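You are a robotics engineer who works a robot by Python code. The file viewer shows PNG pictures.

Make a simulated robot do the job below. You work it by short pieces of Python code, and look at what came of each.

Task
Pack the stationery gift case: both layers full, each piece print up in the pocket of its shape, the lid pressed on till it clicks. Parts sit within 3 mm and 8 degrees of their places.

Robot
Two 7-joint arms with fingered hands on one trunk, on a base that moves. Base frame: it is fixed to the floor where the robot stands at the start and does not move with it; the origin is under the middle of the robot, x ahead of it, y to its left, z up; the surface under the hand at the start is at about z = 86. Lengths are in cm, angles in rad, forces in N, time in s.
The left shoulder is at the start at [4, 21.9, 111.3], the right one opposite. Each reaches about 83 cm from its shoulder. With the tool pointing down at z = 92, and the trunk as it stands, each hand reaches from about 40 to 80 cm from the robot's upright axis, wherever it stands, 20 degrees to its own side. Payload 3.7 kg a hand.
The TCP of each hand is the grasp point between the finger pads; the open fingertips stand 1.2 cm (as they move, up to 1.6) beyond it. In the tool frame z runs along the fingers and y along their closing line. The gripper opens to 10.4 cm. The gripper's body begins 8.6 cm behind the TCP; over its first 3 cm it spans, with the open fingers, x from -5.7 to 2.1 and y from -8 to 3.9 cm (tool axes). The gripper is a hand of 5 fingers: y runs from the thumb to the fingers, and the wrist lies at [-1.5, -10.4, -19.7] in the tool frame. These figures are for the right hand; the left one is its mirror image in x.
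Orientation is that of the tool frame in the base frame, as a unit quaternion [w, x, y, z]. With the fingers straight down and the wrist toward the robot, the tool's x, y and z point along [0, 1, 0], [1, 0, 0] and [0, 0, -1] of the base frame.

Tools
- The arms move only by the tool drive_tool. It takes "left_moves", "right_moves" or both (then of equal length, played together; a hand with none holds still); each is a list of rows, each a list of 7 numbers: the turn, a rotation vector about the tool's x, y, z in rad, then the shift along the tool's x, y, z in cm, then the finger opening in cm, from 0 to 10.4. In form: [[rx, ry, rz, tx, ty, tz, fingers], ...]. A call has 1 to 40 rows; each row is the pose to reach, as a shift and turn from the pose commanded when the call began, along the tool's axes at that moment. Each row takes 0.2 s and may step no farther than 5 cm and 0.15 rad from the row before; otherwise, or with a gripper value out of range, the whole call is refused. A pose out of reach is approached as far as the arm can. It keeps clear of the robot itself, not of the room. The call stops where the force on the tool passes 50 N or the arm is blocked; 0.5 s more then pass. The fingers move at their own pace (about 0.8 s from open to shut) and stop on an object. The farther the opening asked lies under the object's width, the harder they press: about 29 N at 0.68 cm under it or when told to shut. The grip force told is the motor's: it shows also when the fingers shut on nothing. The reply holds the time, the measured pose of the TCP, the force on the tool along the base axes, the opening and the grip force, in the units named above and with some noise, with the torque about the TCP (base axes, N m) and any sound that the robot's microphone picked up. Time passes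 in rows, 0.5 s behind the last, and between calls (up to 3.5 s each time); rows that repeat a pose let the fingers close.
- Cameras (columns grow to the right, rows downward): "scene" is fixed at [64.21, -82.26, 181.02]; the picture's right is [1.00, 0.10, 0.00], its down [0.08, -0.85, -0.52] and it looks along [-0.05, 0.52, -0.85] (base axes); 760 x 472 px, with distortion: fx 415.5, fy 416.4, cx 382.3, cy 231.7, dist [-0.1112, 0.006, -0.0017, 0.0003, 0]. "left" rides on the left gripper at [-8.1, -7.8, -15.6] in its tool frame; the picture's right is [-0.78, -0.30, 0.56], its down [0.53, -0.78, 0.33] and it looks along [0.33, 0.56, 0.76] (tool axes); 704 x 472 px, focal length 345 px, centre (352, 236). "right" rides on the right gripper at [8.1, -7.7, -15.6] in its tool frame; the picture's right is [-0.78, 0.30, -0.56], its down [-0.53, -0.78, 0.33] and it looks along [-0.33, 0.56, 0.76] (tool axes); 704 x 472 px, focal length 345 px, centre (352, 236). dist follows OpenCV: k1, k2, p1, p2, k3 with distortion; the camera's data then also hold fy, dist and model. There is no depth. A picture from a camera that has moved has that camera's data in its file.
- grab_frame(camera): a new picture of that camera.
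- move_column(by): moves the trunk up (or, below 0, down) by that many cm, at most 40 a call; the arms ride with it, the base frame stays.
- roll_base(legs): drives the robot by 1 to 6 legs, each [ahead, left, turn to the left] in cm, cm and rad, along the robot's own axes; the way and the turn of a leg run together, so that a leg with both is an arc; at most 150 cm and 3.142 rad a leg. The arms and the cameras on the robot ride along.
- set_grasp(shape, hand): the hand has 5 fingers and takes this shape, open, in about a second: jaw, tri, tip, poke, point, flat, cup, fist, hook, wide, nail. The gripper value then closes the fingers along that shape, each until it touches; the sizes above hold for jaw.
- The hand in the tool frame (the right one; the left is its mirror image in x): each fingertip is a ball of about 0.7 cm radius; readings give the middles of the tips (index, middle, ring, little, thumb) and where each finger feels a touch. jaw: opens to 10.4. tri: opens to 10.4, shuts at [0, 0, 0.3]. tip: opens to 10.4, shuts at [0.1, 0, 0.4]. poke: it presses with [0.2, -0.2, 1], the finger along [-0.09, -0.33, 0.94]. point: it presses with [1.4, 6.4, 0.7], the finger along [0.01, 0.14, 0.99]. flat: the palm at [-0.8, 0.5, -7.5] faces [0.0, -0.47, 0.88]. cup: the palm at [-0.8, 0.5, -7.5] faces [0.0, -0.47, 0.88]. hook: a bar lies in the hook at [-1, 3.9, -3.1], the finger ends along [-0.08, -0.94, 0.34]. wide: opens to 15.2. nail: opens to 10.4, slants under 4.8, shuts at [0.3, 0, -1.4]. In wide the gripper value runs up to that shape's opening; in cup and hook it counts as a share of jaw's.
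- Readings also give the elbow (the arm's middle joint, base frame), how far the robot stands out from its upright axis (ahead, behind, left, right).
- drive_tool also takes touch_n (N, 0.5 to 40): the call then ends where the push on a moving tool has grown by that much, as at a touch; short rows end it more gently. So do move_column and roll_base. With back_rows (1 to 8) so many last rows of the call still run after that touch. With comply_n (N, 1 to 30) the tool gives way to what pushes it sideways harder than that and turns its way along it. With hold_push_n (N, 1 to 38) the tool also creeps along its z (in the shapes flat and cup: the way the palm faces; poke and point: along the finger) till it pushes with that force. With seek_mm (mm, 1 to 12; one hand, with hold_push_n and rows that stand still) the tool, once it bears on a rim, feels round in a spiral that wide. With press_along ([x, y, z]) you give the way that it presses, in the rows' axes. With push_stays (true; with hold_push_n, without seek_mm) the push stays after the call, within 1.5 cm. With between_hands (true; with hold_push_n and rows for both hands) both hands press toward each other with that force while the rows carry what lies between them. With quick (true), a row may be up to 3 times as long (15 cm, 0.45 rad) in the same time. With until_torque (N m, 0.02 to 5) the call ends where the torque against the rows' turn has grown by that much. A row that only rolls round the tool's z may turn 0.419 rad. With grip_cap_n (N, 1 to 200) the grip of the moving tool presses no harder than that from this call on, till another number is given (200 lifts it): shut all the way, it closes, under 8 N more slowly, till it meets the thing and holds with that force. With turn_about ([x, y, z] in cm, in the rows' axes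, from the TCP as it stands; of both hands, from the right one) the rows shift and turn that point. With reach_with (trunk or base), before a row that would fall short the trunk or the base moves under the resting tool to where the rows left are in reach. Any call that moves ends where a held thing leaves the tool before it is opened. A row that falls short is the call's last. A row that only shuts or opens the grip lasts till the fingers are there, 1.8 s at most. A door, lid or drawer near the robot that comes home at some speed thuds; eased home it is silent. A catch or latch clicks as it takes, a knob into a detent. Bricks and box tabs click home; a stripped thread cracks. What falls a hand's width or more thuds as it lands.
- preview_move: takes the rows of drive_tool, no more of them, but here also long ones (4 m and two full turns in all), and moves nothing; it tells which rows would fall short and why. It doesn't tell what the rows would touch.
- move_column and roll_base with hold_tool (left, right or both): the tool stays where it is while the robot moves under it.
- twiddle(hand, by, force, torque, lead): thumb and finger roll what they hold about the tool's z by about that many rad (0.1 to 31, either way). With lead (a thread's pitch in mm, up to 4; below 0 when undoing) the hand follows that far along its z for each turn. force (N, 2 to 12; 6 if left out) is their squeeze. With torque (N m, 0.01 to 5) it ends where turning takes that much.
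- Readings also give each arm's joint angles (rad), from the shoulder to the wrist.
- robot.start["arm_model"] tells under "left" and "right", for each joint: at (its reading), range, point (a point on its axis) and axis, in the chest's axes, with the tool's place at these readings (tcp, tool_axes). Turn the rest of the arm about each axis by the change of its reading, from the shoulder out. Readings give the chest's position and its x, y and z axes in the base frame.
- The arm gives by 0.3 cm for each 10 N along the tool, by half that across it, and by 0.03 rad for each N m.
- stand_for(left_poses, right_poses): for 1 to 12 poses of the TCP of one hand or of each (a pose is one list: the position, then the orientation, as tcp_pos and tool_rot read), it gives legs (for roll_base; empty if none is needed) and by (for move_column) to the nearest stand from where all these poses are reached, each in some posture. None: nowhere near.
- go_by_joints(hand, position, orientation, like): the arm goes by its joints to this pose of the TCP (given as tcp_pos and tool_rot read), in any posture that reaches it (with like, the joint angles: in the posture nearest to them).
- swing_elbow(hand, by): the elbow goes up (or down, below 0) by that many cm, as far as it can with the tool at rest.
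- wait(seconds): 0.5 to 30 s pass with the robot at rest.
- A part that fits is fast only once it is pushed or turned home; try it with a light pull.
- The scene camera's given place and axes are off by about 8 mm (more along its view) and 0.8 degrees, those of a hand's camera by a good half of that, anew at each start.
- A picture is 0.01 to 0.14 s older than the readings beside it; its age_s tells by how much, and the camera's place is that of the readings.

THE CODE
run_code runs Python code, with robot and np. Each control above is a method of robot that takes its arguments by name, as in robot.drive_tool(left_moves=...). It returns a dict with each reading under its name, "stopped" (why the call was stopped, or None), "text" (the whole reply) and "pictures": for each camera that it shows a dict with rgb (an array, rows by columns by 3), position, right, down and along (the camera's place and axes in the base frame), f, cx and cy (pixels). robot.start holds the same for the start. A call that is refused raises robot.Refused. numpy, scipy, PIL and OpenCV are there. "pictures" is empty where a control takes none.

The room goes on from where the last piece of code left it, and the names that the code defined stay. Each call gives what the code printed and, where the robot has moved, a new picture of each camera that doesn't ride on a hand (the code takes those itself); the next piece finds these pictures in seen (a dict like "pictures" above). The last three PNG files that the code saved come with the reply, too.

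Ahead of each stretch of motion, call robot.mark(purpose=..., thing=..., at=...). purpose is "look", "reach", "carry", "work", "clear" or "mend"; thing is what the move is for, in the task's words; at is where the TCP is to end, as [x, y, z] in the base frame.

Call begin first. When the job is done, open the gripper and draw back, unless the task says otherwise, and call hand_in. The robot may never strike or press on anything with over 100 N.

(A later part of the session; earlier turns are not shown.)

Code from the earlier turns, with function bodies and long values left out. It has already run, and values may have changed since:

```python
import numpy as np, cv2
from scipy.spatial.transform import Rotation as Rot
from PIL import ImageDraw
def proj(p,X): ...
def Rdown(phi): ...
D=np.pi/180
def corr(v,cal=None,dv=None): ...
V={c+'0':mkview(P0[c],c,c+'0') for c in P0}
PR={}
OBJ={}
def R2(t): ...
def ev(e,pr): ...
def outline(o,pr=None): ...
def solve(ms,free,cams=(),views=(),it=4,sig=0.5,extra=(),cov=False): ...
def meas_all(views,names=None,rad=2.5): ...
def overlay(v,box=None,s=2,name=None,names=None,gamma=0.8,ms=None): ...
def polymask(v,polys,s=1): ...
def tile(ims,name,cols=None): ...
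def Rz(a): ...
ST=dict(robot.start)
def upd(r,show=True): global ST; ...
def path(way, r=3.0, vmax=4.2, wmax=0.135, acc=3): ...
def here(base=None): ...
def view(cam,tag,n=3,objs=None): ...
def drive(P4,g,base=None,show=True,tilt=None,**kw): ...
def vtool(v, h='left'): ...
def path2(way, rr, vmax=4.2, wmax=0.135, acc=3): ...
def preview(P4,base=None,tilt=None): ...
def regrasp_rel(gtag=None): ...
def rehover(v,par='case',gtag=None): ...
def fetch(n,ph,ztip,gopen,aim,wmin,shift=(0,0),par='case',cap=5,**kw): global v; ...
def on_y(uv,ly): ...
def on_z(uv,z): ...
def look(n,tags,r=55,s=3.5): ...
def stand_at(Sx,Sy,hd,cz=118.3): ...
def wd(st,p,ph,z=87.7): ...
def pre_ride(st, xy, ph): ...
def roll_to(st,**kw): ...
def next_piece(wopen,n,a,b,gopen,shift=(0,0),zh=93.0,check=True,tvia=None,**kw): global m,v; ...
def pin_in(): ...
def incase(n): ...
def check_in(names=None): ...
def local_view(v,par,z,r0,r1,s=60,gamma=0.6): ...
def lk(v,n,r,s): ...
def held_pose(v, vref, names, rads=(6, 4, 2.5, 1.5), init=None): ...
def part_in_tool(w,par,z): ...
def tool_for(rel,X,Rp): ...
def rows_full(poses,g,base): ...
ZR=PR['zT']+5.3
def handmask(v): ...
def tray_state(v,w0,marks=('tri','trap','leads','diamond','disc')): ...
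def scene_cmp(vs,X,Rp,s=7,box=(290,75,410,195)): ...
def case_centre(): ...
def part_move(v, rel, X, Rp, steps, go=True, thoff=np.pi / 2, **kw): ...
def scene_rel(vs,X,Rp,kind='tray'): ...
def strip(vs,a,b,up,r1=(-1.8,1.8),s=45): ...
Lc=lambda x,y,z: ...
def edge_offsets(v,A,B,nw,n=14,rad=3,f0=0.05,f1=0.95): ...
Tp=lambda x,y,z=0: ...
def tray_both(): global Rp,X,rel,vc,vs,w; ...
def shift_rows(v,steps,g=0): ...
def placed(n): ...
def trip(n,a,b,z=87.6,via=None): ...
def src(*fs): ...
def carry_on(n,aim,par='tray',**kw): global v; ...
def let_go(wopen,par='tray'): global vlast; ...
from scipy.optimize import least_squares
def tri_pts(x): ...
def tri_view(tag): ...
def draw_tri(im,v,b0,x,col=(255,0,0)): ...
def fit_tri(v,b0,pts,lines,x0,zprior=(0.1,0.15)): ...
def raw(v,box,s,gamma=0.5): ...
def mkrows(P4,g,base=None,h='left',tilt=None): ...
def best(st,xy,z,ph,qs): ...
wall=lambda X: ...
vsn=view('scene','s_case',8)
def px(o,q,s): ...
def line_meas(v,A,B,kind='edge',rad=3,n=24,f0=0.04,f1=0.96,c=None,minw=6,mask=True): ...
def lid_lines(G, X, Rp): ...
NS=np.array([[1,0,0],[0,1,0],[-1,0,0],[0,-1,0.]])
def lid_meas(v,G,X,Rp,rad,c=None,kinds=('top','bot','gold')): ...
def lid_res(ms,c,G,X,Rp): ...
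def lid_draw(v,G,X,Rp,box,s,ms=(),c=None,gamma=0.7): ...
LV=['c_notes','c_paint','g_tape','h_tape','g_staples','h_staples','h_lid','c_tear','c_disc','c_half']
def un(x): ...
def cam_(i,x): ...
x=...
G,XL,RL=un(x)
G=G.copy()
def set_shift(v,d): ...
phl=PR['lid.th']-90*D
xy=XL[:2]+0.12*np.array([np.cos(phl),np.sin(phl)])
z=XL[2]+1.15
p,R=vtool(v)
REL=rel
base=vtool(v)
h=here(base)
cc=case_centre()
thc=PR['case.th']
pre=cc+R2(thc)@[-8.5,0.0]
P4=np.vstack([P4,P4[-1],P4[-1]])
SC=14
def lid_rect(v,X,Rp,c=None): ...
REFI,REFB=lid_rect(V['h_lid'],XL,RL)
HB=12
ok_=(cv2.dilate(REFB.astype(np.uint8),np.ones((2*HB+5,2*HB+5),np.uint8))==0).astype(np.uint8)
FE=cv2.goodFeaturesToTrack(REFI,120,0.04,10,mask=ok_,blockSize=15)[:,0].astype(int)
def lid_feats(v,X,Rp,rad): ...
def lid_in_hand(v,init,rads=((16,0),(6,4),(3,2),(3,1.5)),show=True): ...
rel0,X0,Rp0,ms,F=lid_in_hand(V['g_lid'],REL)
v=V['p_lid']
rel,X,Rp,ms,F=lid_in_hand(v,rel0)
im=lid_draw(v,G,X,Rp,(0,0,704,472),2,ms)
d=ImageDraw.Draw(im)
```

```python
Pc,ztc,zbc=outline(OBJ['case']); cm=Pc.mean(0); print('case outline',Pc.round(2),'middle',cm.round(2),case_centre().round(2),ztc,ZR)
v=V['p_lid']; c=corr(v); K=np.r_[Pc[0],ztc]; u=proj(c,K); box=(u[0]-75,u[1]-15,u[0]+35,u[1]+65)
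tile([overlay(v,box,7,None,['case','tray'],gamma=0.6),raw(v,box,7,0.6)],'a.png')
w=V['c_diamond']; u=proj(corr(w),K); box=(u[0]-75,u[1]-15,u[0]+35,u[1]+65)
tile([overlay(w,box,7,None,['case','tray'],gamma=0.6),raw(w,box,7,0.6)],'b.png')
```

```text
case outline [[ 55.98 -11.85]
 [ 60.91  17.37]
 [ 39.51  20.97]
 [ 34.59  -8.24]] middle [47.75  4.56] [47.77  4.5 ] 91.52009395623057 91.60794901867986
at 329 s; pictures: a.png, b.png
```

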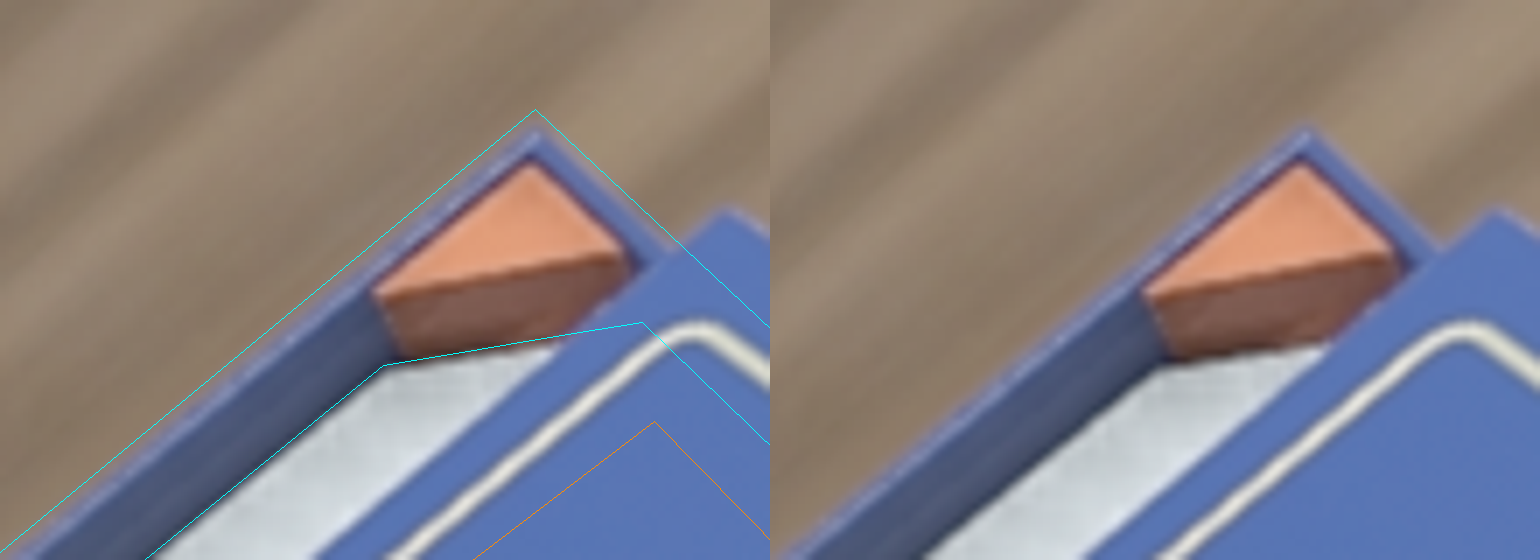

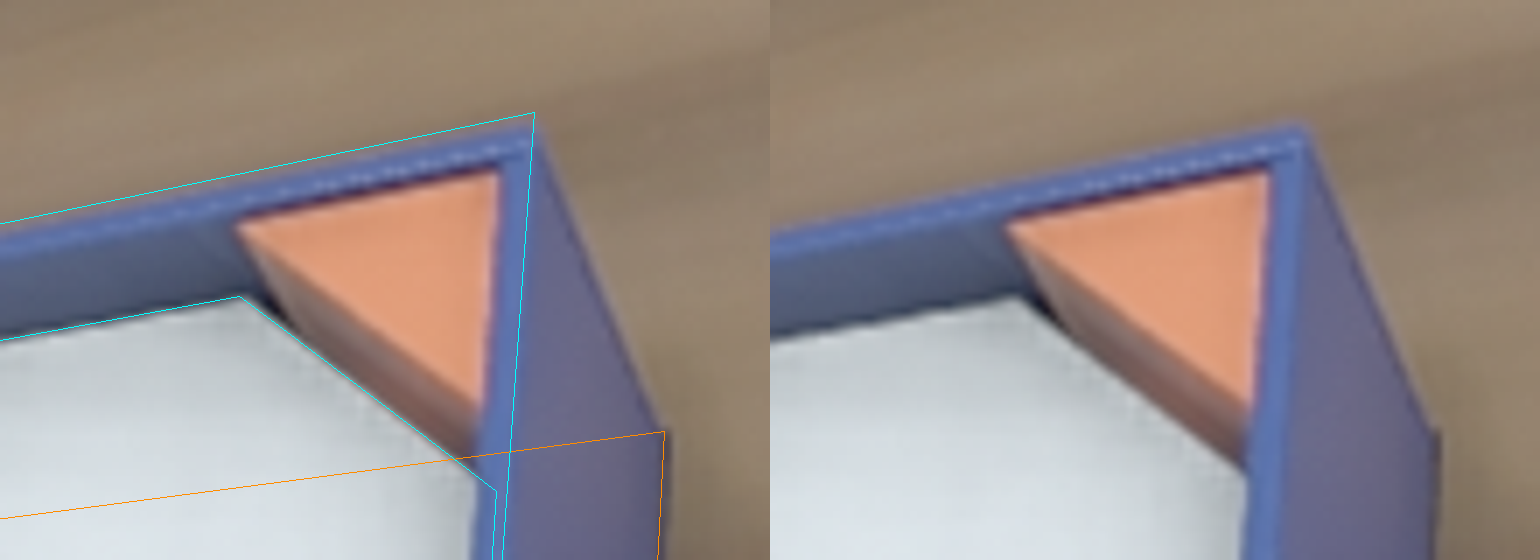

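```python
CV=['c_half','c_tri','c_pent','c_high','h_triup','g_triup4','c_disc','c_leads','c_trap','c0_diamond','c_diamond']
def traypose(v):
    k=[n for n in v['objs'] if n.split('@')[0]=='tray'][0]; return np.array([ev(q,PR) for q in OBJ[k]['par']])
CV=[t for t in CV if t in V and t!='c_half']
# re-seat the tray in each picture on its own outline and the empty pockets only
TP={}
for t in CV:
    w=V[t]; k=[n for n in w['objs'] if n.split('@')[0]=='tray'][0]; par=OBJ[k]['par']; keep=[PR[q] for q in par]
    nm=[n for n in w['objs'] if n.split('@')[0]=='tray' or n.startswith('p_')]
    for rad in(2,1.5): m=meas_all([w],nm,rad); solve(m,list(par),sig=rad/4)
    TP[t]=traypose(w)
    for q,a in zip(par,keep): PR[q]=a
    print(t,TP[t][:2].round(2),round(TP[t][2]/D,2))
def walls(y,tp,z):
    # y: +x,+y,-x,-y offsets in the case's axes, yaw
    a=tp[2]-np.pi/2+y[4]; C=tp[:2]+np.array([[y[0],-y[3]],[y[0],y[1]],[-y[2],y[1]],[-y[2],-y[3]]])@R2(a).T; C=np.c_[C,np.full(4,z)]
    return [(C[i],C[(i+1)%4],Rz(a)@NS[i]) for i in range(4)]
y=np.array([10.8,14.8,10.8,14.8,0,91.55])
for rad in(3,2,1.5):
    MM=[]
    for t in CV:
        c=corr(V[t])
        for lv,z in((1,y[5]),(0,PR['zT'])):
            for i,(A,B,N) in enumerate(walls(y,TP[t],z)):
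                side=(c['position']-A)@N
                if (lv==1 and side<-1) or (lv==0 and side>3):
                    m=line_meas(V[t],A,B,'edge',rad,n=40,minw=6)
                    if len(m)>3: MM.append((t,lv,i,m,c))
    def rs(y):
        out=[]
        for t,lv,i,m,c in MM:
            A,B,N=walls(y,TP[t],y[5] if lv else PR['zT'])[i]; sg=np.sign(np.sum((proj(c,A+(B-A)*m[:,:1]+N*0.1)-proj(c,A+(B-A)*m[:,:1]))*m[:,3:5],1)); out.append(sg*np.sum((proj(c,A+(B-A)*m[:,:1])-m[:,1:3])*m[:,3:5],1))
        return out
    s=least_squares(lambda y:np.concatenate(rs(y)+[[(y[5]-91.55)/0.03]]),y,loss='soft_l1',f_scale=0.4); y=s.x; print(y.round(3),y[4]/D)
for (t,lv,i,m,c),r in zip(MM,rs(y)): print(t,'top' if lv else 'foot',['+x','+y','-x','-y'][i],len(r),'%.2f %.2f'%(np.median(r),r.std()))
YW=y.copy()
```

```text
c_tri [47.74  4.63] 80.74
c_pent [47.69  4.51] 80.85
c_high [47.78  4.63] 80.8
h_triup [47.78  4.63] 80.76
g_triup4 [47.78  4.64] 80.74
c_disc [47.88  4.65] 80.45
c_leads [47.85  4.76] 80.37
c_trap [47.68  4.72] 80.41
c0_diamond [47.68  4.62] 80.81
c_diamond [47.62  4.66] 80.86
[10.816 14.881 10.906 14.933 -0.001 91.382] -0.054461198797819056
[10.815 14.892 10.921 14.962 -0.003 91.358] -0.1849228278031808
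[10.809 14.895 10.92  14.964 -0.003 91.339] -0.19559321868065654
c_tri top +x 24 -0.15 0.09
c_tri top +y 8 0.41 0.10
c_tri top -y 34 0.20 0.46
c_tri foot -x 40 -0.24 0.40
c_pent top +x 26 0.14 0.09
c_pent top +y 7 0.25 0.00
c_high top +x 22 -0.33 0.28
c_high foot -x 29 0.38 0.21
h_triup top +x 23 -0.05 0.56
h_triup top +y 9 -1.37 1.35
h_triup top -y 37 1.02 0.41
g_triup4 top +x 24 -0.08 0.11
g_triup4 top +y 5 -1.21 0.57
g_triup4 top -y 17 -1.19 0.39
c_disc top +x 17 -1.42 0.89
c_disc top -y 31 0.45 0.58
c_leads top +y 5 1.23 0.63
c_leads foot +x 22 0.51 0.21
c_trap top +y 32 0.01 0.53
c_trap top -x 21 0.30 0.14
c_trap top -y 7 0.71 0.12
c_trap foot +x 39 -0.21 0.53
c0_diamond top -x 17 0.37 0.54
c0_diamond foot -y 35 -0.36 0.24
c_diamond top -x 10 -0.52 0.66
c_diamond foot -y 34 -0.36 0.36
at 329 s; pictures: none, as the robot has not moved
```

```python
v=V['p_lid']; c=corr(v); m0=v['mask'].copy()
Lc=lid_lines(G,X,Rp); Q=np.vstack([A+(B-A)*np.linspace(0,1,20)[:,None] for (nm,i),(A,B) in Lc.items() if nm=='top']); Q=Q[(Q-c['position'])@c['along']>3]
mk=m0.copy().astype(np.uint8); hull=cv2.convexHull(np.clip(proj(c,Q),-3000,3000).astype(np.int32)); cv2.fillPoly(mk,[hull],1); v['mask']=mk
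tp0=np.array([PR['tray.x'],PR['tray.y'],PR['tray.th']]); Pt,ztt,_=outline(OBJ['tray']); Lt=(Pt-tp0[:2])@R2(tp0[2]); print(Lt.round(2),ztt)
def lines_now(t):
    Pq=np.c_[t[:2]+Lt@R2(t[2]).T,np.full(len(Lt),ztt)]; out=[('tray',i,Pq[i],Pq[(i+1)%len(Pq)]) for i in range(len(Pq))]
    W=walls(np.r_[YW[:4],0,0],t,YW[5]); out+=[('wall',i,W[i][0],W[i][1]) for i in(0,3)]
    return out
t=tp0.copy()
for rad in(2,1.5):
    MM=[(j,line_meas(v,A,B,'edge',rad,n=int(np.linalg.norm(B-A)*4)+4,f0=0.02 if nm=='wall' else 0.1,f1=0.98 if nm=='wall' else 0.9,minw=5)) for j,(nm,i,A,B) in enumerate(lines_now(t))]; MM=[(j,m) for j,m in MM if len(m)]
    def rs(t):
        L=lines_now(t); return [np.sum((proj(c,L[j][2]+(L[j][3]-L[j][2])*m[:,:1])-m[:,1:3])*m[:,3:5],1) for j,m in MM]
    s=least_squares(lambda t:np.concatenate(rs(t)),t,loss='soft_l1',f_scale=0.3); t=s.x; print(t[:2].round(2),t[2]/D)
for (j,m),r in zip(MM,rs(t)): print(lines_now(t)[j][:2],len(r),r[::max(1,len(r)//8)].round(1))
v['mask']=m0
CC=t[:2]+R2(t[2]-np.pi/2)@[(YW[0]-YW[2])/2,(YW[1]-YW[3])/2]; CTH=t[2]; print('case middle',CC.round(2),CTH/D)
print('lid now',X.round(2),(Rot.from_matrix(Rp@Rz(CTH).T).as_rotvec()/D).round(2))
vs=view('scene','tmp',8); del V['tmp']; u=proj(corr(vs),np.r_[CC,92]); box=(u[0]-95,u[1]-60,u[0]+60,u[1]+55)
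im=lid_draw(vs,G,X,Rp,box,8); d=ImageDraw.Draw(im); o=np.array([int(box[0]),int(box[1])])
for z in (YW[5],PR['zT']):
    for A,B,N in walls(np.r_[YW[:4],0,0],t,z): d.line([tuple((proj(corr(vs),q)-o+.5)*8-.5) for q in(A,B)],fill=(0,255,0))
im.save('a.png')
```

```text
[[ 14.53 -10.53]
 [ 14.53  10.53]
 [-14.53  10.53]
 [-14.53  -8.21]
 [-12.2  -10.53]] 90.26194869219073
[47.57  4.81] 80.31827106611212
[47.57  4.81] 80.2620358458675
('tray', 3) 6 [0.4 0.4 0.4 0.4 0.4 0.4]
('tray', 4) 69 [ 0.3  0.2  0.2  0.2  0.1  0.1  0.1 -0.  -0.1]
('wall', 0) 76 [ 0.1 -0.1 -0.3 -0.3 -0.4 -0.4 -0.5  1.1 -0.3]
('wall', 3) 9 [ 0.6  0.6  0.6 -0.4 -0.4 -0.4 -0.4 -0.4 -0.4]
case middle [47.51  4.78] 80.2620358458675
lid now [39.23  6.13 95.42] [1.38 1.4  4.58]
at 329 s; pictures: a.png
```

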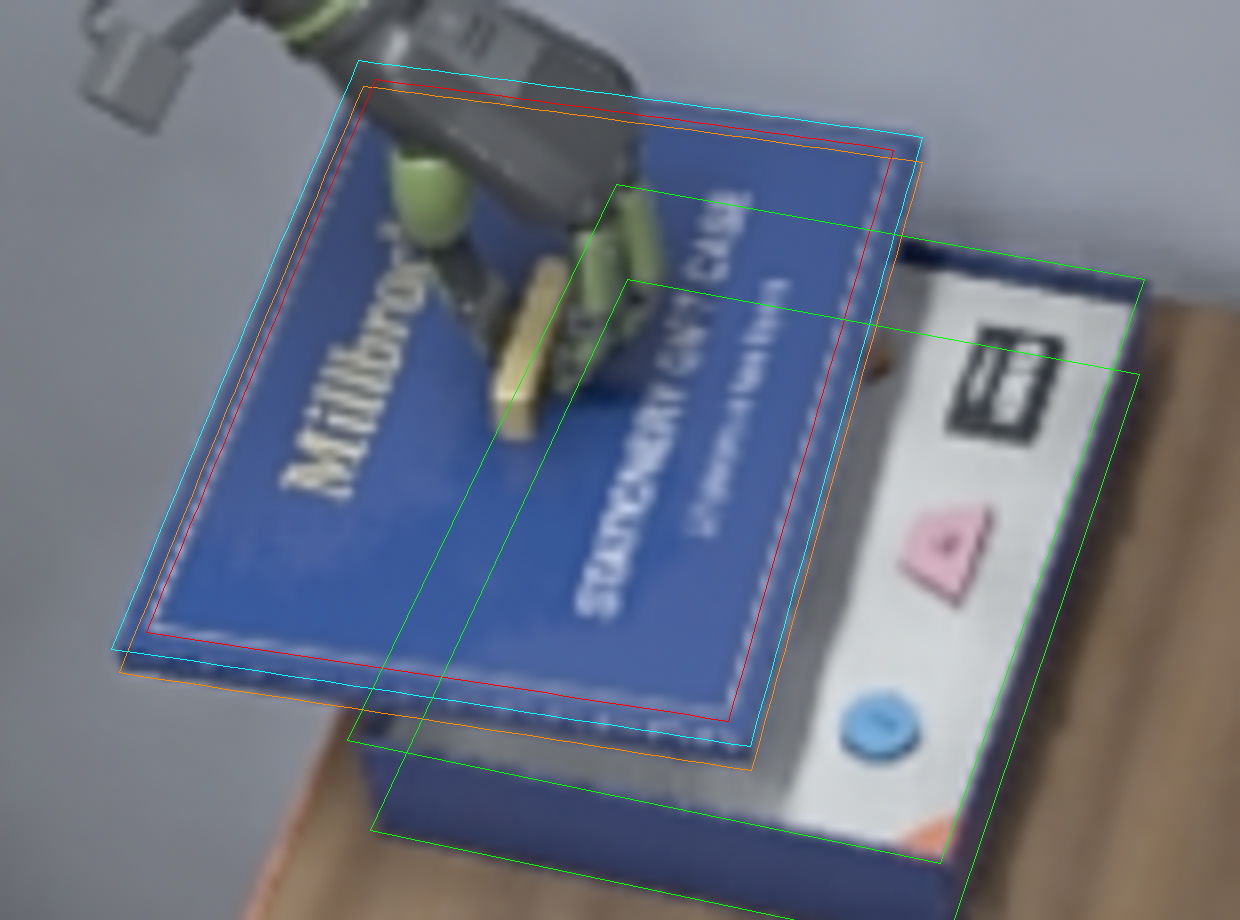

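```python
from scipy.spatial.transform import Slerp
TGT=np.array([47.60,4.70]); TTH=80.5*D
def lid_move(v,rel,X,Rp,steps,go=True,tgt=None,tth=None,**kw):
    tgt=TGT if tgt is None else tgt; sl=Slerp([0,1],Rot.from_matrix([Rp,Rz(TTH if tth is None else tth)]))
    poses=[tool_for(rel,[*(X[:2]+(tgt-X[:2])*f),z],sl(fr).as_matrix()) for f,fr,z in steps]; rows=rows_full(poses,0,vtool(v))
    if go: return upd(robot.drive_tool(left_moves=rows,**kw))
    print(np.round(rows,2)); print(robot.preview_move(left_moves=rows)['text'][:60])
steps=[(0.08,0.1,95.4),(0.25,0.3,95.3),(0.48,0.55,95.1),(0.70,0.8,94.8),(0.87,0.95,94.4),(0.96,1,94.0),(1,1,93.7),(1,1,93.55),(1,1,93.55),(1,1,93.55)]
lid_move(V['p_lid'],rel,X,Rp,steps)
def lid_state(tag='tmp'):
    global v,rel,X,Rp,vs
    v=view('left',tag,6); handmask(v); rel,X,Rp,ms,F=lid_in_hand(v,rel,rads=((8,0),(4,3),(3,1.5)))
    if tag=='tmp': del V[tag]
    print('lid',X.round(2),'off target',(R2(TTH-np.pi/2).T@(X[:2]-TGT)).round(2),'rot (case axes)',(Rz(TTH-np.pi/2).T@Rot.from_matrix(Rp@Rz(TTH).T).as_rotvec()/D).round(2))
    vs=view('scene','tmp',12); del V['tmp']; u=proj(corr(vs),np.r_[TGT,92]); box=(u[0]-62,u[1]-55,u[0]+60,u[1]+58)
    return box
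box=lid_state('c_lid'); raw(vs,box,9,0.6).save('a.png'); raw(v,(0,0,704,472),2,0.8).save('b.png')
```

```text
t=330.9 stop=None tcp=[48.    4.61 94.92] yaw=-13.8 F=[-0.5, -0.8, -2.1] w=0.77 gf=14.3 elbow=[8.36, 8.66, 114.71] {'left_mean force': [-0.36, -0.49, -1.67], 'left_touch': [[-0.83, 0.45, 0.39], [1.05, 0.38, 0.39], None, None, [0.13, -0.83, 0.36]], "left joints allow a turn about the tool's z of": [2.793, -2.967]}
lid in hand [ 0.08 -0.27  1.24] rot [ 1.34  1.08 -2.97] sd [0.   0.   0.01] [0.04 0.03 0.02] rms 0.25 27 [('t0', 5), ('t2', 15), ('t3', 12), ('g0', 6), ('g1', 2), ('g2', 17), ('g3', 12)]
lid [47.7   4.79 93.67] off target [0.08 0.11] rot (case axes) [ 0.28 -0.13 -1.22]
at 331 s; pictures: scene, a.png, b.png
```

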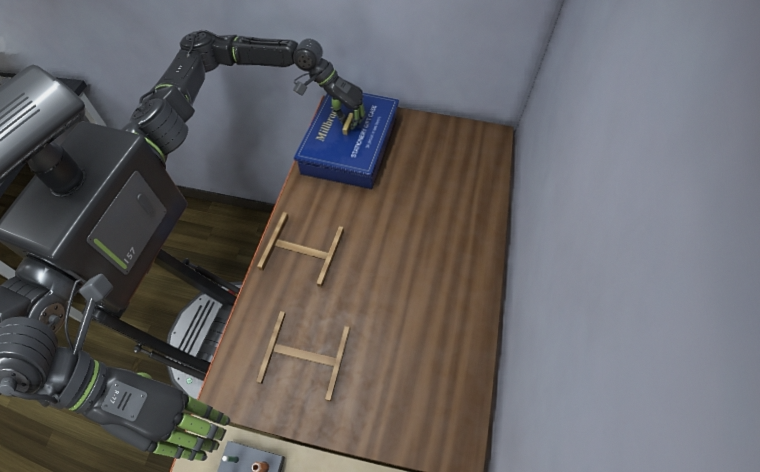

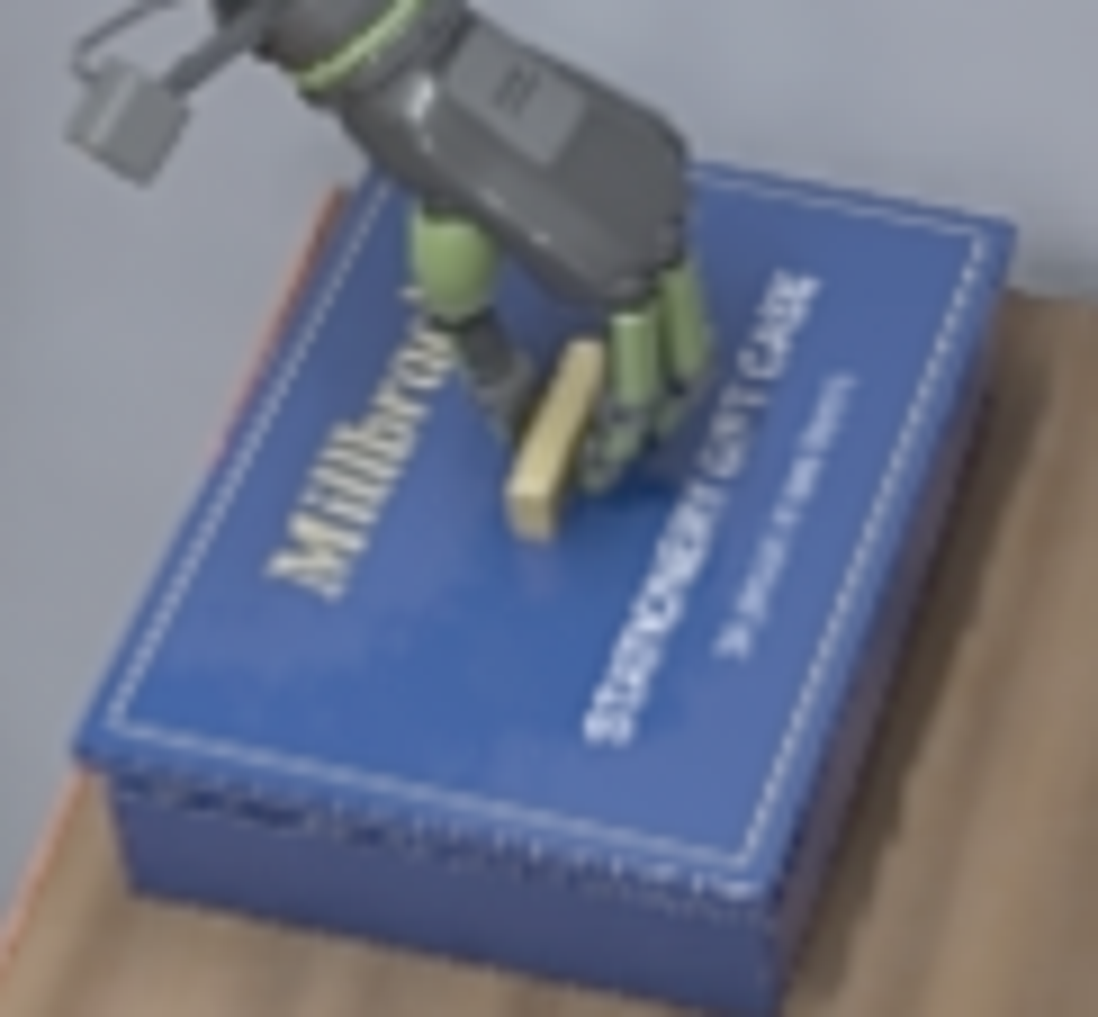

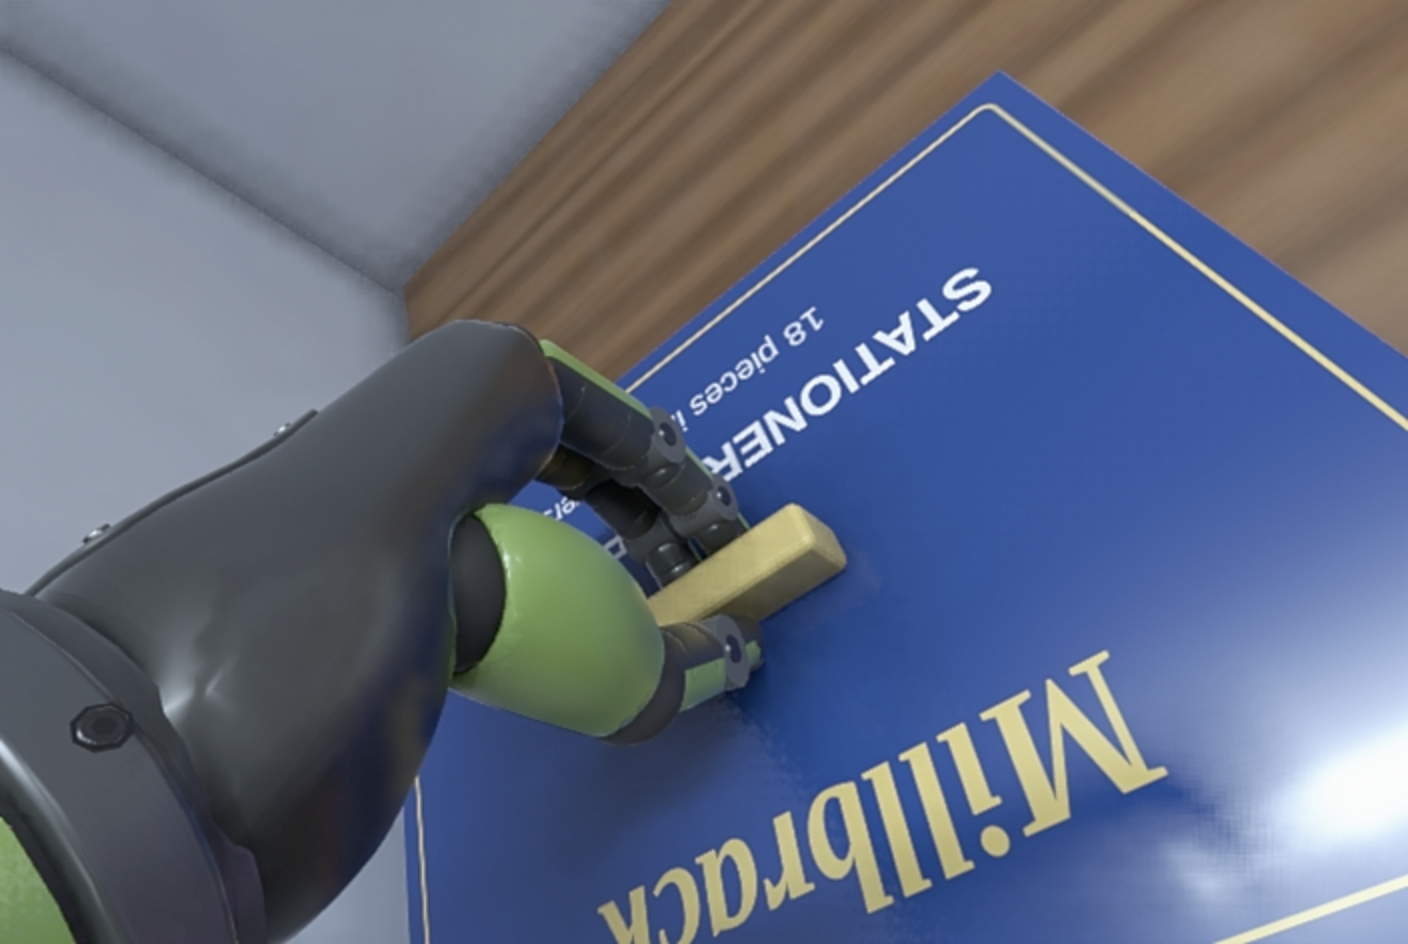

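```python
for k in range(2): box=lid_state()
cs=corr(vs)
def lid_scene(vs,X,Rp):
    vs['mask']=np.zeros(vs['rgb'].shape[:2],np.uint8); u0=proj(cs,X); cv2.fillPoly(vs['mask'],[np.array(u0+np.array([[-25,-60],[18,-60],[19,-30],[5,-22],[-20,-22]]),np.int32)],1)
    y=np.zeros(3)
    def pose(y): return X+np.r_[R2(TTH-np.pi/2)@y[:2],0],Rz(y[2])@Rp
    for rad in(2,1.5,1.2):
        ms=lid_meas(vs,G,*pose(y),rad,kinds=('gold',))
        s=least_squares(lambda y:np.concatenate(lid_res(ms,cs,G,*pose(y))),y,loss='soft_l1',f_scale=0.2); y=s.x
    print('lid: scene minus hand',y[:2].round(2),'%.2f deg'%(y[2]/D),[(k[1],len(r),float(np.median(r).round(2)),float(r.std().round(2))) for (k,m),r in zip(ms,lid_res(ms,cs,G,*pose(y)))])
    return y,pose(y),ms
ys,(Xs,Rs),ms=lid_scene(vs,X,Rp)
im=lid_draw(vs,G,Xs,Rs,box,9,ms,gamma=0.6); im.save('a.png')
# the case in the earlier scene picture, from the tray's outline and the pieces
w=vsn; polymask(w,[[(300,100),(335,108),(357,118),(360,140),(350,158),(325,158),(322,140),(300,140)]]); keep=[PR['tray.'+a] for a in('x','y','th')]
for nm in(['in_pent','in_leads','in_trap','in_disc','in_half','in_high'],['tray']):
    PR['tray.x'],PR['tray.y'],PR['tray.th']=47.65,4.73,TTH; w['objs']=list(nm)+['case']*(nm==['tray'])
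    for rad in(2,1.5,1.2): m=meas_all([w],nm,rad); sd=solve(m,['tray.x','tray.y','tray.th'],sig=rad/4,cov=True)
    t=np.array([PR['tray.'+a] for a in('x','y','th')]); print(nm,'case in scene minus target',(R2(TTH-np.pi/2).T@(t[:2]-[0.06,0.03]-TGT)).round(2),'%.2f deg'%((t[2]-TTH)/D),{k:round(q,3) for k,q in sd.items()})
    u=proj(corr(w),np.r_[TGT,90]); im=overlay(w,(u[0]-58,u[1]-55,u[0]+58,u[1]+55),8,None,nm,ms=m)
    if nm!=['tray']: im.save('b.png')
PR['tray.x'],PR['tray.y'],PR['tray.th']=keep
```

```text
lid in hand [ 0.08 -0.27  1.24] rot [ 1.33  1.09 -2.96] sd [0.   0.   0.01] [0.04 0.03 0.02] rms 0.25 27 [('t0', 5), ('t2', 15), ('t3', 12), ('g0', 6), ('g1', 2), ('g2', 17), ('g3', 12)]
lid [47.7   4.79 93.67] off target [0.08 0.11] rot (case axes) [ 0.29 -0.14 -1.22]
lid in hand [ 0.08 -0.27  1.24] rot [ 1.33  1.09 -2.96] sd [0.   0.   0.01] [0.04 0.03 0.02] rms 0.25 27 [('t0', 5), ('t2', 15), ('t3', 12), ('g0', 6), ('g1', 2), ('g2', 17), ('g3', 12)]
lid [47.7   4.79 93.67] off target [0.08 0.11] rot (case axes) [ 0.29 -0.14 -1.22]
lid: scene minus hand [ 0.04 -0.03] -0.03 deg [(1, 7, -0.4, 0.04), (2, 24, 0.02, 0.06), (3, 24, -0.09, 0.08)]
['in_pent', 'in_leads', 'in_trap', 'in_disc', 'in_half', 'in_high'] case in scene minus target [ 0.16 -0.04] 0.22 deg {'tray.x': np.float64(0.062), 'tray.y': np.float64(0.071), 'tray.th': np.float64(0.006)}
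['tray'] case in scene minus target [ 0.09 -0.1 ] 0.12 deg {'tray.x': np.float64(0.995), 'tray.y': np.float64(0.995), 'tray.th': np.float64(0.995)}
at 331 s; pictures: a.png, b.png
```

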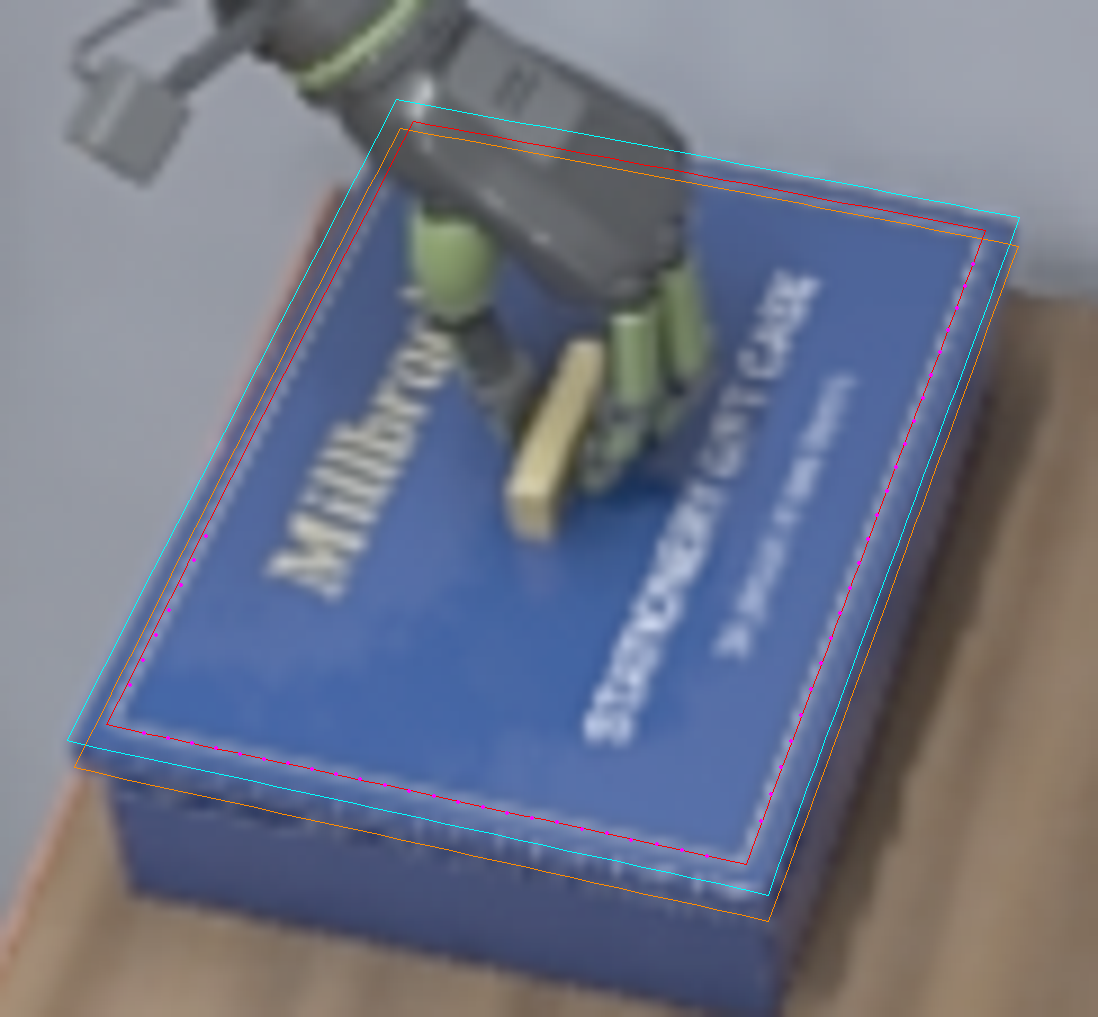

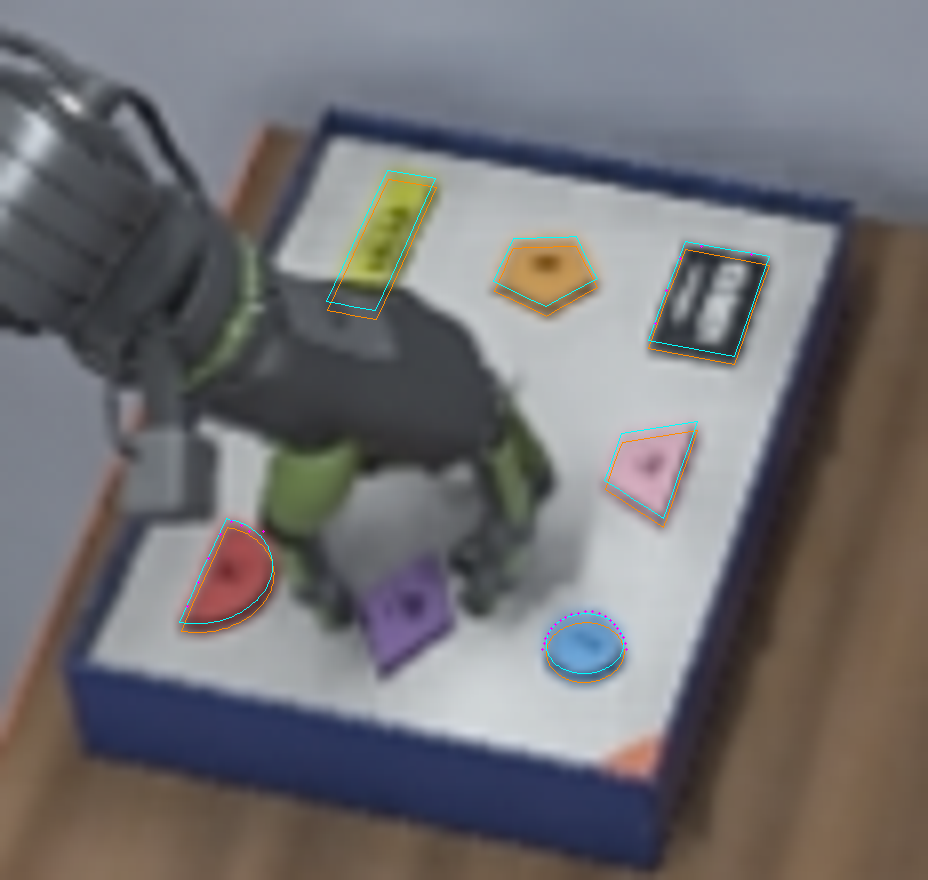

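```python
TGT=np.array([47.66,4.67]); TTH=80.55*D; v=V['c_lid']
steps=[(0.5,0.5,93.55),(1,1,93.35),(1,1,93.15),(1,1,92.95),(1,1,92.75),(1,1,92.55),(1,1,92.35),(1,1,92.15),(1,1,91.95),(1,1,91.75)]
r=lid_move(v,rel,X,Rp,steps,touch_n=3.0); print(ST['left_torque'])
box=lid_state('d_lid'); raw(vs,box,9,0.6).save('a.png')
```

```text
t=333.0 stop=stopped in row 8 (left hand): the force on the tool changed by as much as was asked; the commanded pose now lies on the row's line, as far along as the tool got tcp=[47.96  4.41 93.72] yaw=-12.7 F=[-0.5, 0.5, -1.2] w=0.69 gf=13.8 elbow=[8.36, 8.66, 114.71] {'left_touch': [[-0.88, 0.35, 0.41], [0.83, 0.42, 0.4], None, None, [0.14, -0.96, 0.32]], "left joints allow a turn about the tool's z of": [2.793, -2.967], 'stopped in row 8 (left hand)': "the force on the tool changed by as much as was asked; the commanded pose now lies on the row's line, as far along as the tool got"}
[0.01, -0.05, -0.01]
lid in hand [ 0.08 -0.3   1.24] rot [-0.59  2.08 -2.85] sd [0.   0.   0.01] [0.04 0.03 0.02] rms 0.24 27 [('t0', 4), ('t2', 15), ('t3', 12), ('g0', 6), ('g1', 2), ('g2', 17), ('g3', 12)]
lid [47.74  4.63 92.44] off target [ 0.09 -0.02] rot (case axes) [ 0.64 -2.26 -0.44]
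at 333 s; pictures: scene, a.png
```

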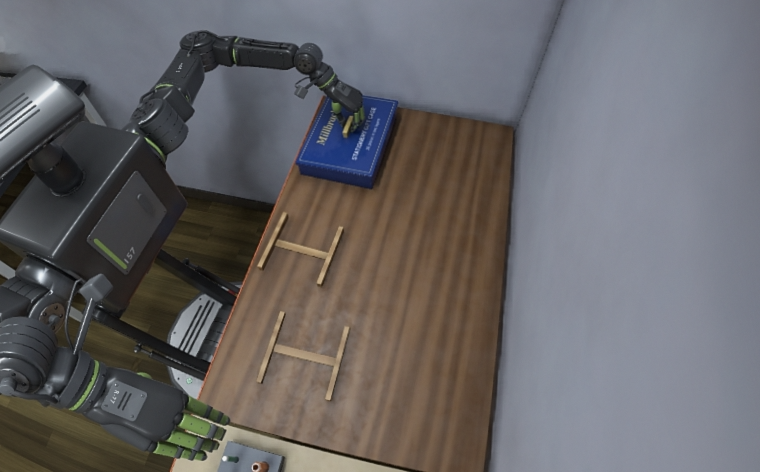

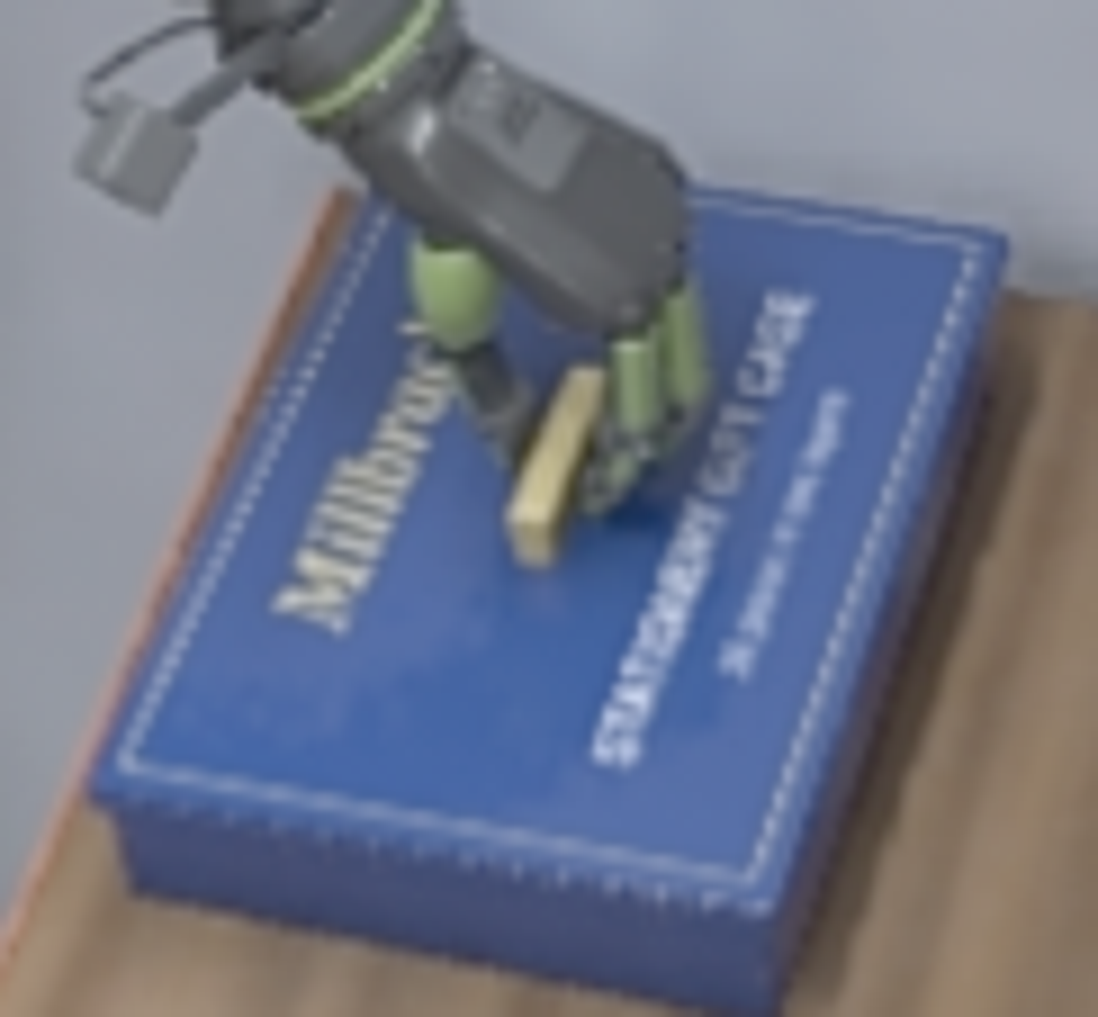

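```python
v=V['d_lid']
def corners():
    Rc=Rz(TTH-np.pi/2)
    for nm,q in(('far,-y',(-1,-1)),('far,+y',(1,-1)),('near,+y',(1,1)),('near,-y',(-1,1))):
        Q=X+Rp@[q[0]*G[0]/2,q[1]*G[1]/2,-G[2]]; print('   ',nm,(Rc.T@(Q-np.r_[TGT,0])).round(2))
corners()
rows=shift_rows(v,[(0.07,0,0.02,0.2),(0.14,0,0.02,0.45),(0.2,0,0.0,0.6),(0.2,0,0.0,0.6)])
r=upd(robot.drive_tool(left_moves=rows,touch_n=3.0)); print(ST['left_torque'])
box=lid_state('e_lid'); corners(); raw(vs,box,9,0.6).save('a.png')
```

```text
far,-y [ 11.31 -15.35  91.44]
    far,+y [11.54 15.16 91.79]
    near,+y [-11.04  15.33  90.9 ]
    near,-y [-11.26 -15.17  90.55]
t=334.0 stop=None tcp=[47.98  4.41 93.72] yaw=-12.2 F=[0.2, 3.0, -2.4] w=0.69 gf=14.1 elbow=[8.43, 8.6, 114.81] {'left_touch': [[-0.86, 0.37, 0.4], [0.77, 0.4, 0.44], None, None, [0.07, -1.02, 0.29]], "left joints allow a turn about the tool's z of": [2.793, -2.967]}
[0.04, -0.02, 0.02]
lid in hand [ 0.1  -0.31  1.24] rot [ 0.33  2.33 -2.61] sd [0.   0.   0.01] [0.04 0.03 0.02] rms 0.27 26 [('t0', 4), ('t2', 15), ('t3', 12), ('g0', 6), ('g1', 2), ('g2', 17), ('g3', 12)]
lid [47.66  4.53 92.49] off target [ 0.02 -0.14] rot (case axes) [ 0.91 -1.34 -0.14]
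    far,-y [ 11.31 -15.41  91.24]
    far,+y [11.38 15.1  91.72]
    near,+y [-11.21  15.16  91.19]
    near,-y [-11.27 -15.35  90.71]
at 334 s; pictures: scene, a.png
```

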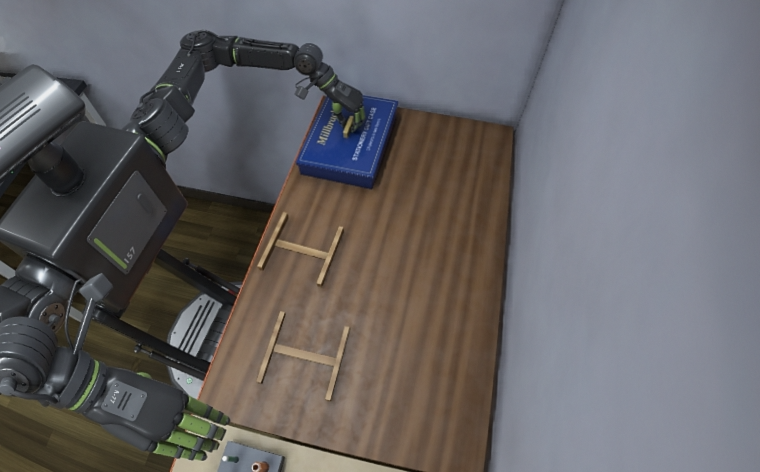

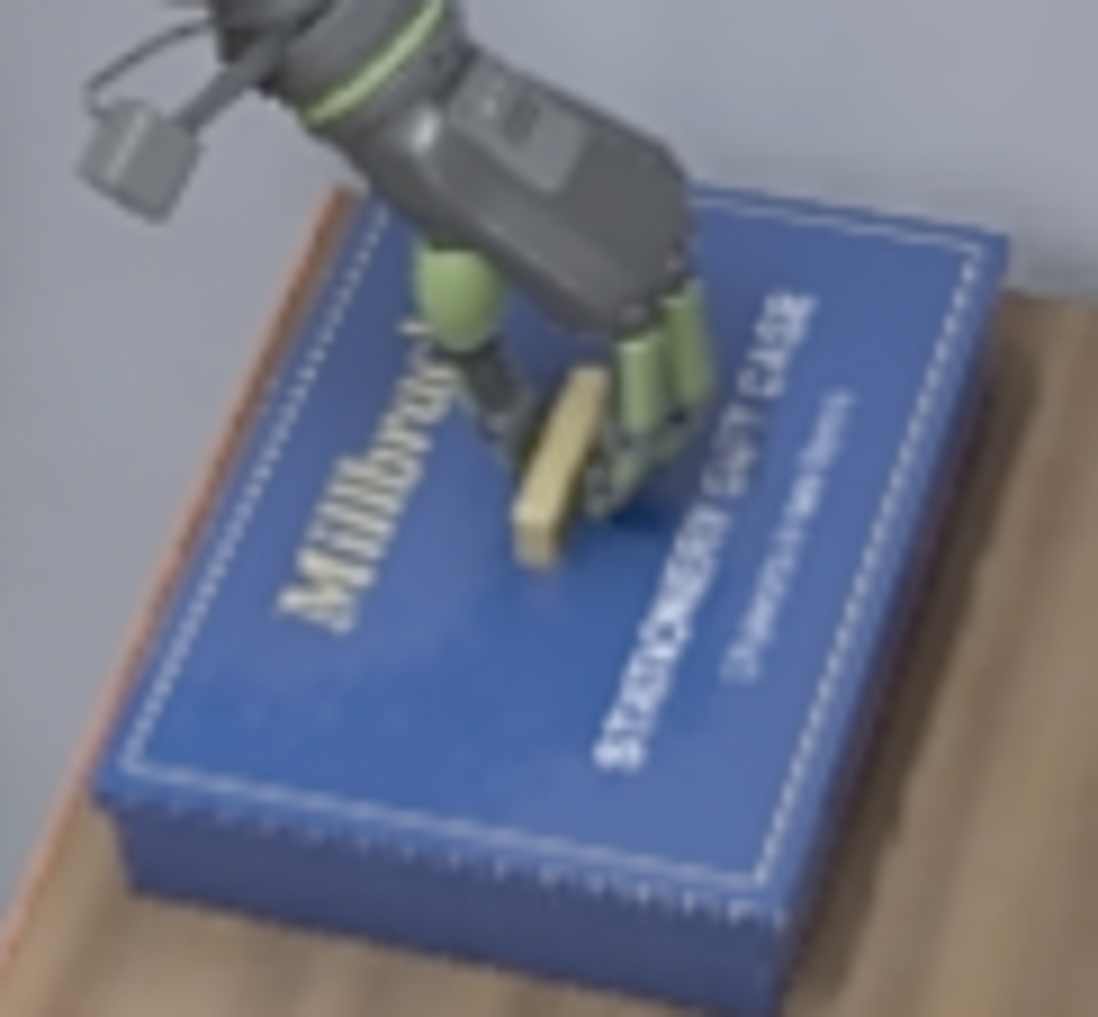

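```python
v=V['e_lid']; Rc=Rz(TTH-np.pi/2)
def lid_shift(v,steps,**kw):
    poses=[tool_for(rel,X+Rc@np.array(s[:3],float),Rot.from_rotvec(Rc@np.array(s[3:6])*D).as_matrix()@Rp) for s in steps]
    r=upd(robot.drive_tool(left_moves=rows_full(poses,0,vtool(v)),**kw)); print(ST['left_torque']); return r
steps=[(0,0.07,0,-0.1,0.3,0),(0,0.13,0,-0.3,0.8,0),(0,0.13,-0.05,-0.45,1.3,0),(0,0.13,-0.2,-0.45,1.3,0),(0,0.13,-0.35,-0.45,1.3,0),(0,0.13,-0.5,-0.45,1.3,0),(0,0.13,-0.65,-0.45,1.3,0)]
lid_shift(v,steps,touch_n=5.0)
box=lid_state('f_lid'); corners(); raw(vs,box,9,0.6).save('a.png')
```

```text
t=335.8 stop=None tcp=[48.14  4.55 93.3 ] yaw=-12.3 F=[-0.7, 0.9, -0.3] w=0.74 gf=13.2 elbow=[8.85, 8.37, 115.06] {'left_touch': [[-0.91, 0.39, 0.32], [0.83, 0.29, 0.39], None, None, [0.16, -0.98, 0.31]], "left joints allow a turn about the tool's z of": [2.618, -2.967]}
[0.03, 0.02, 0.03]
lid in hand [ 0.06 -0.35  1.22] rot [ 0.53  1.82 -2.72] sd [0.   0.   0.01] [0.05 0.03 0.02] rms 0.37 26 [('t0', 5), ('t2', 15), ('t3', 12), ('g0', 6), ('g1', 2), ('g2', 17), ('g3', 12)]
lid [47.8   4.53 92.  ] off target [ 0.17 -0.12] rot (case axes) [-0.01  0.02 -0.06]
    far,-y [ 11.45 -15.38  90.72]
    far,+y [11.48 15.13 90.72]
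    near,+y [-11.12  15.15  90.72]
    near,-y [-11.15 -15.36  90.73]
at 336 s; pictures: scene, a.png
```

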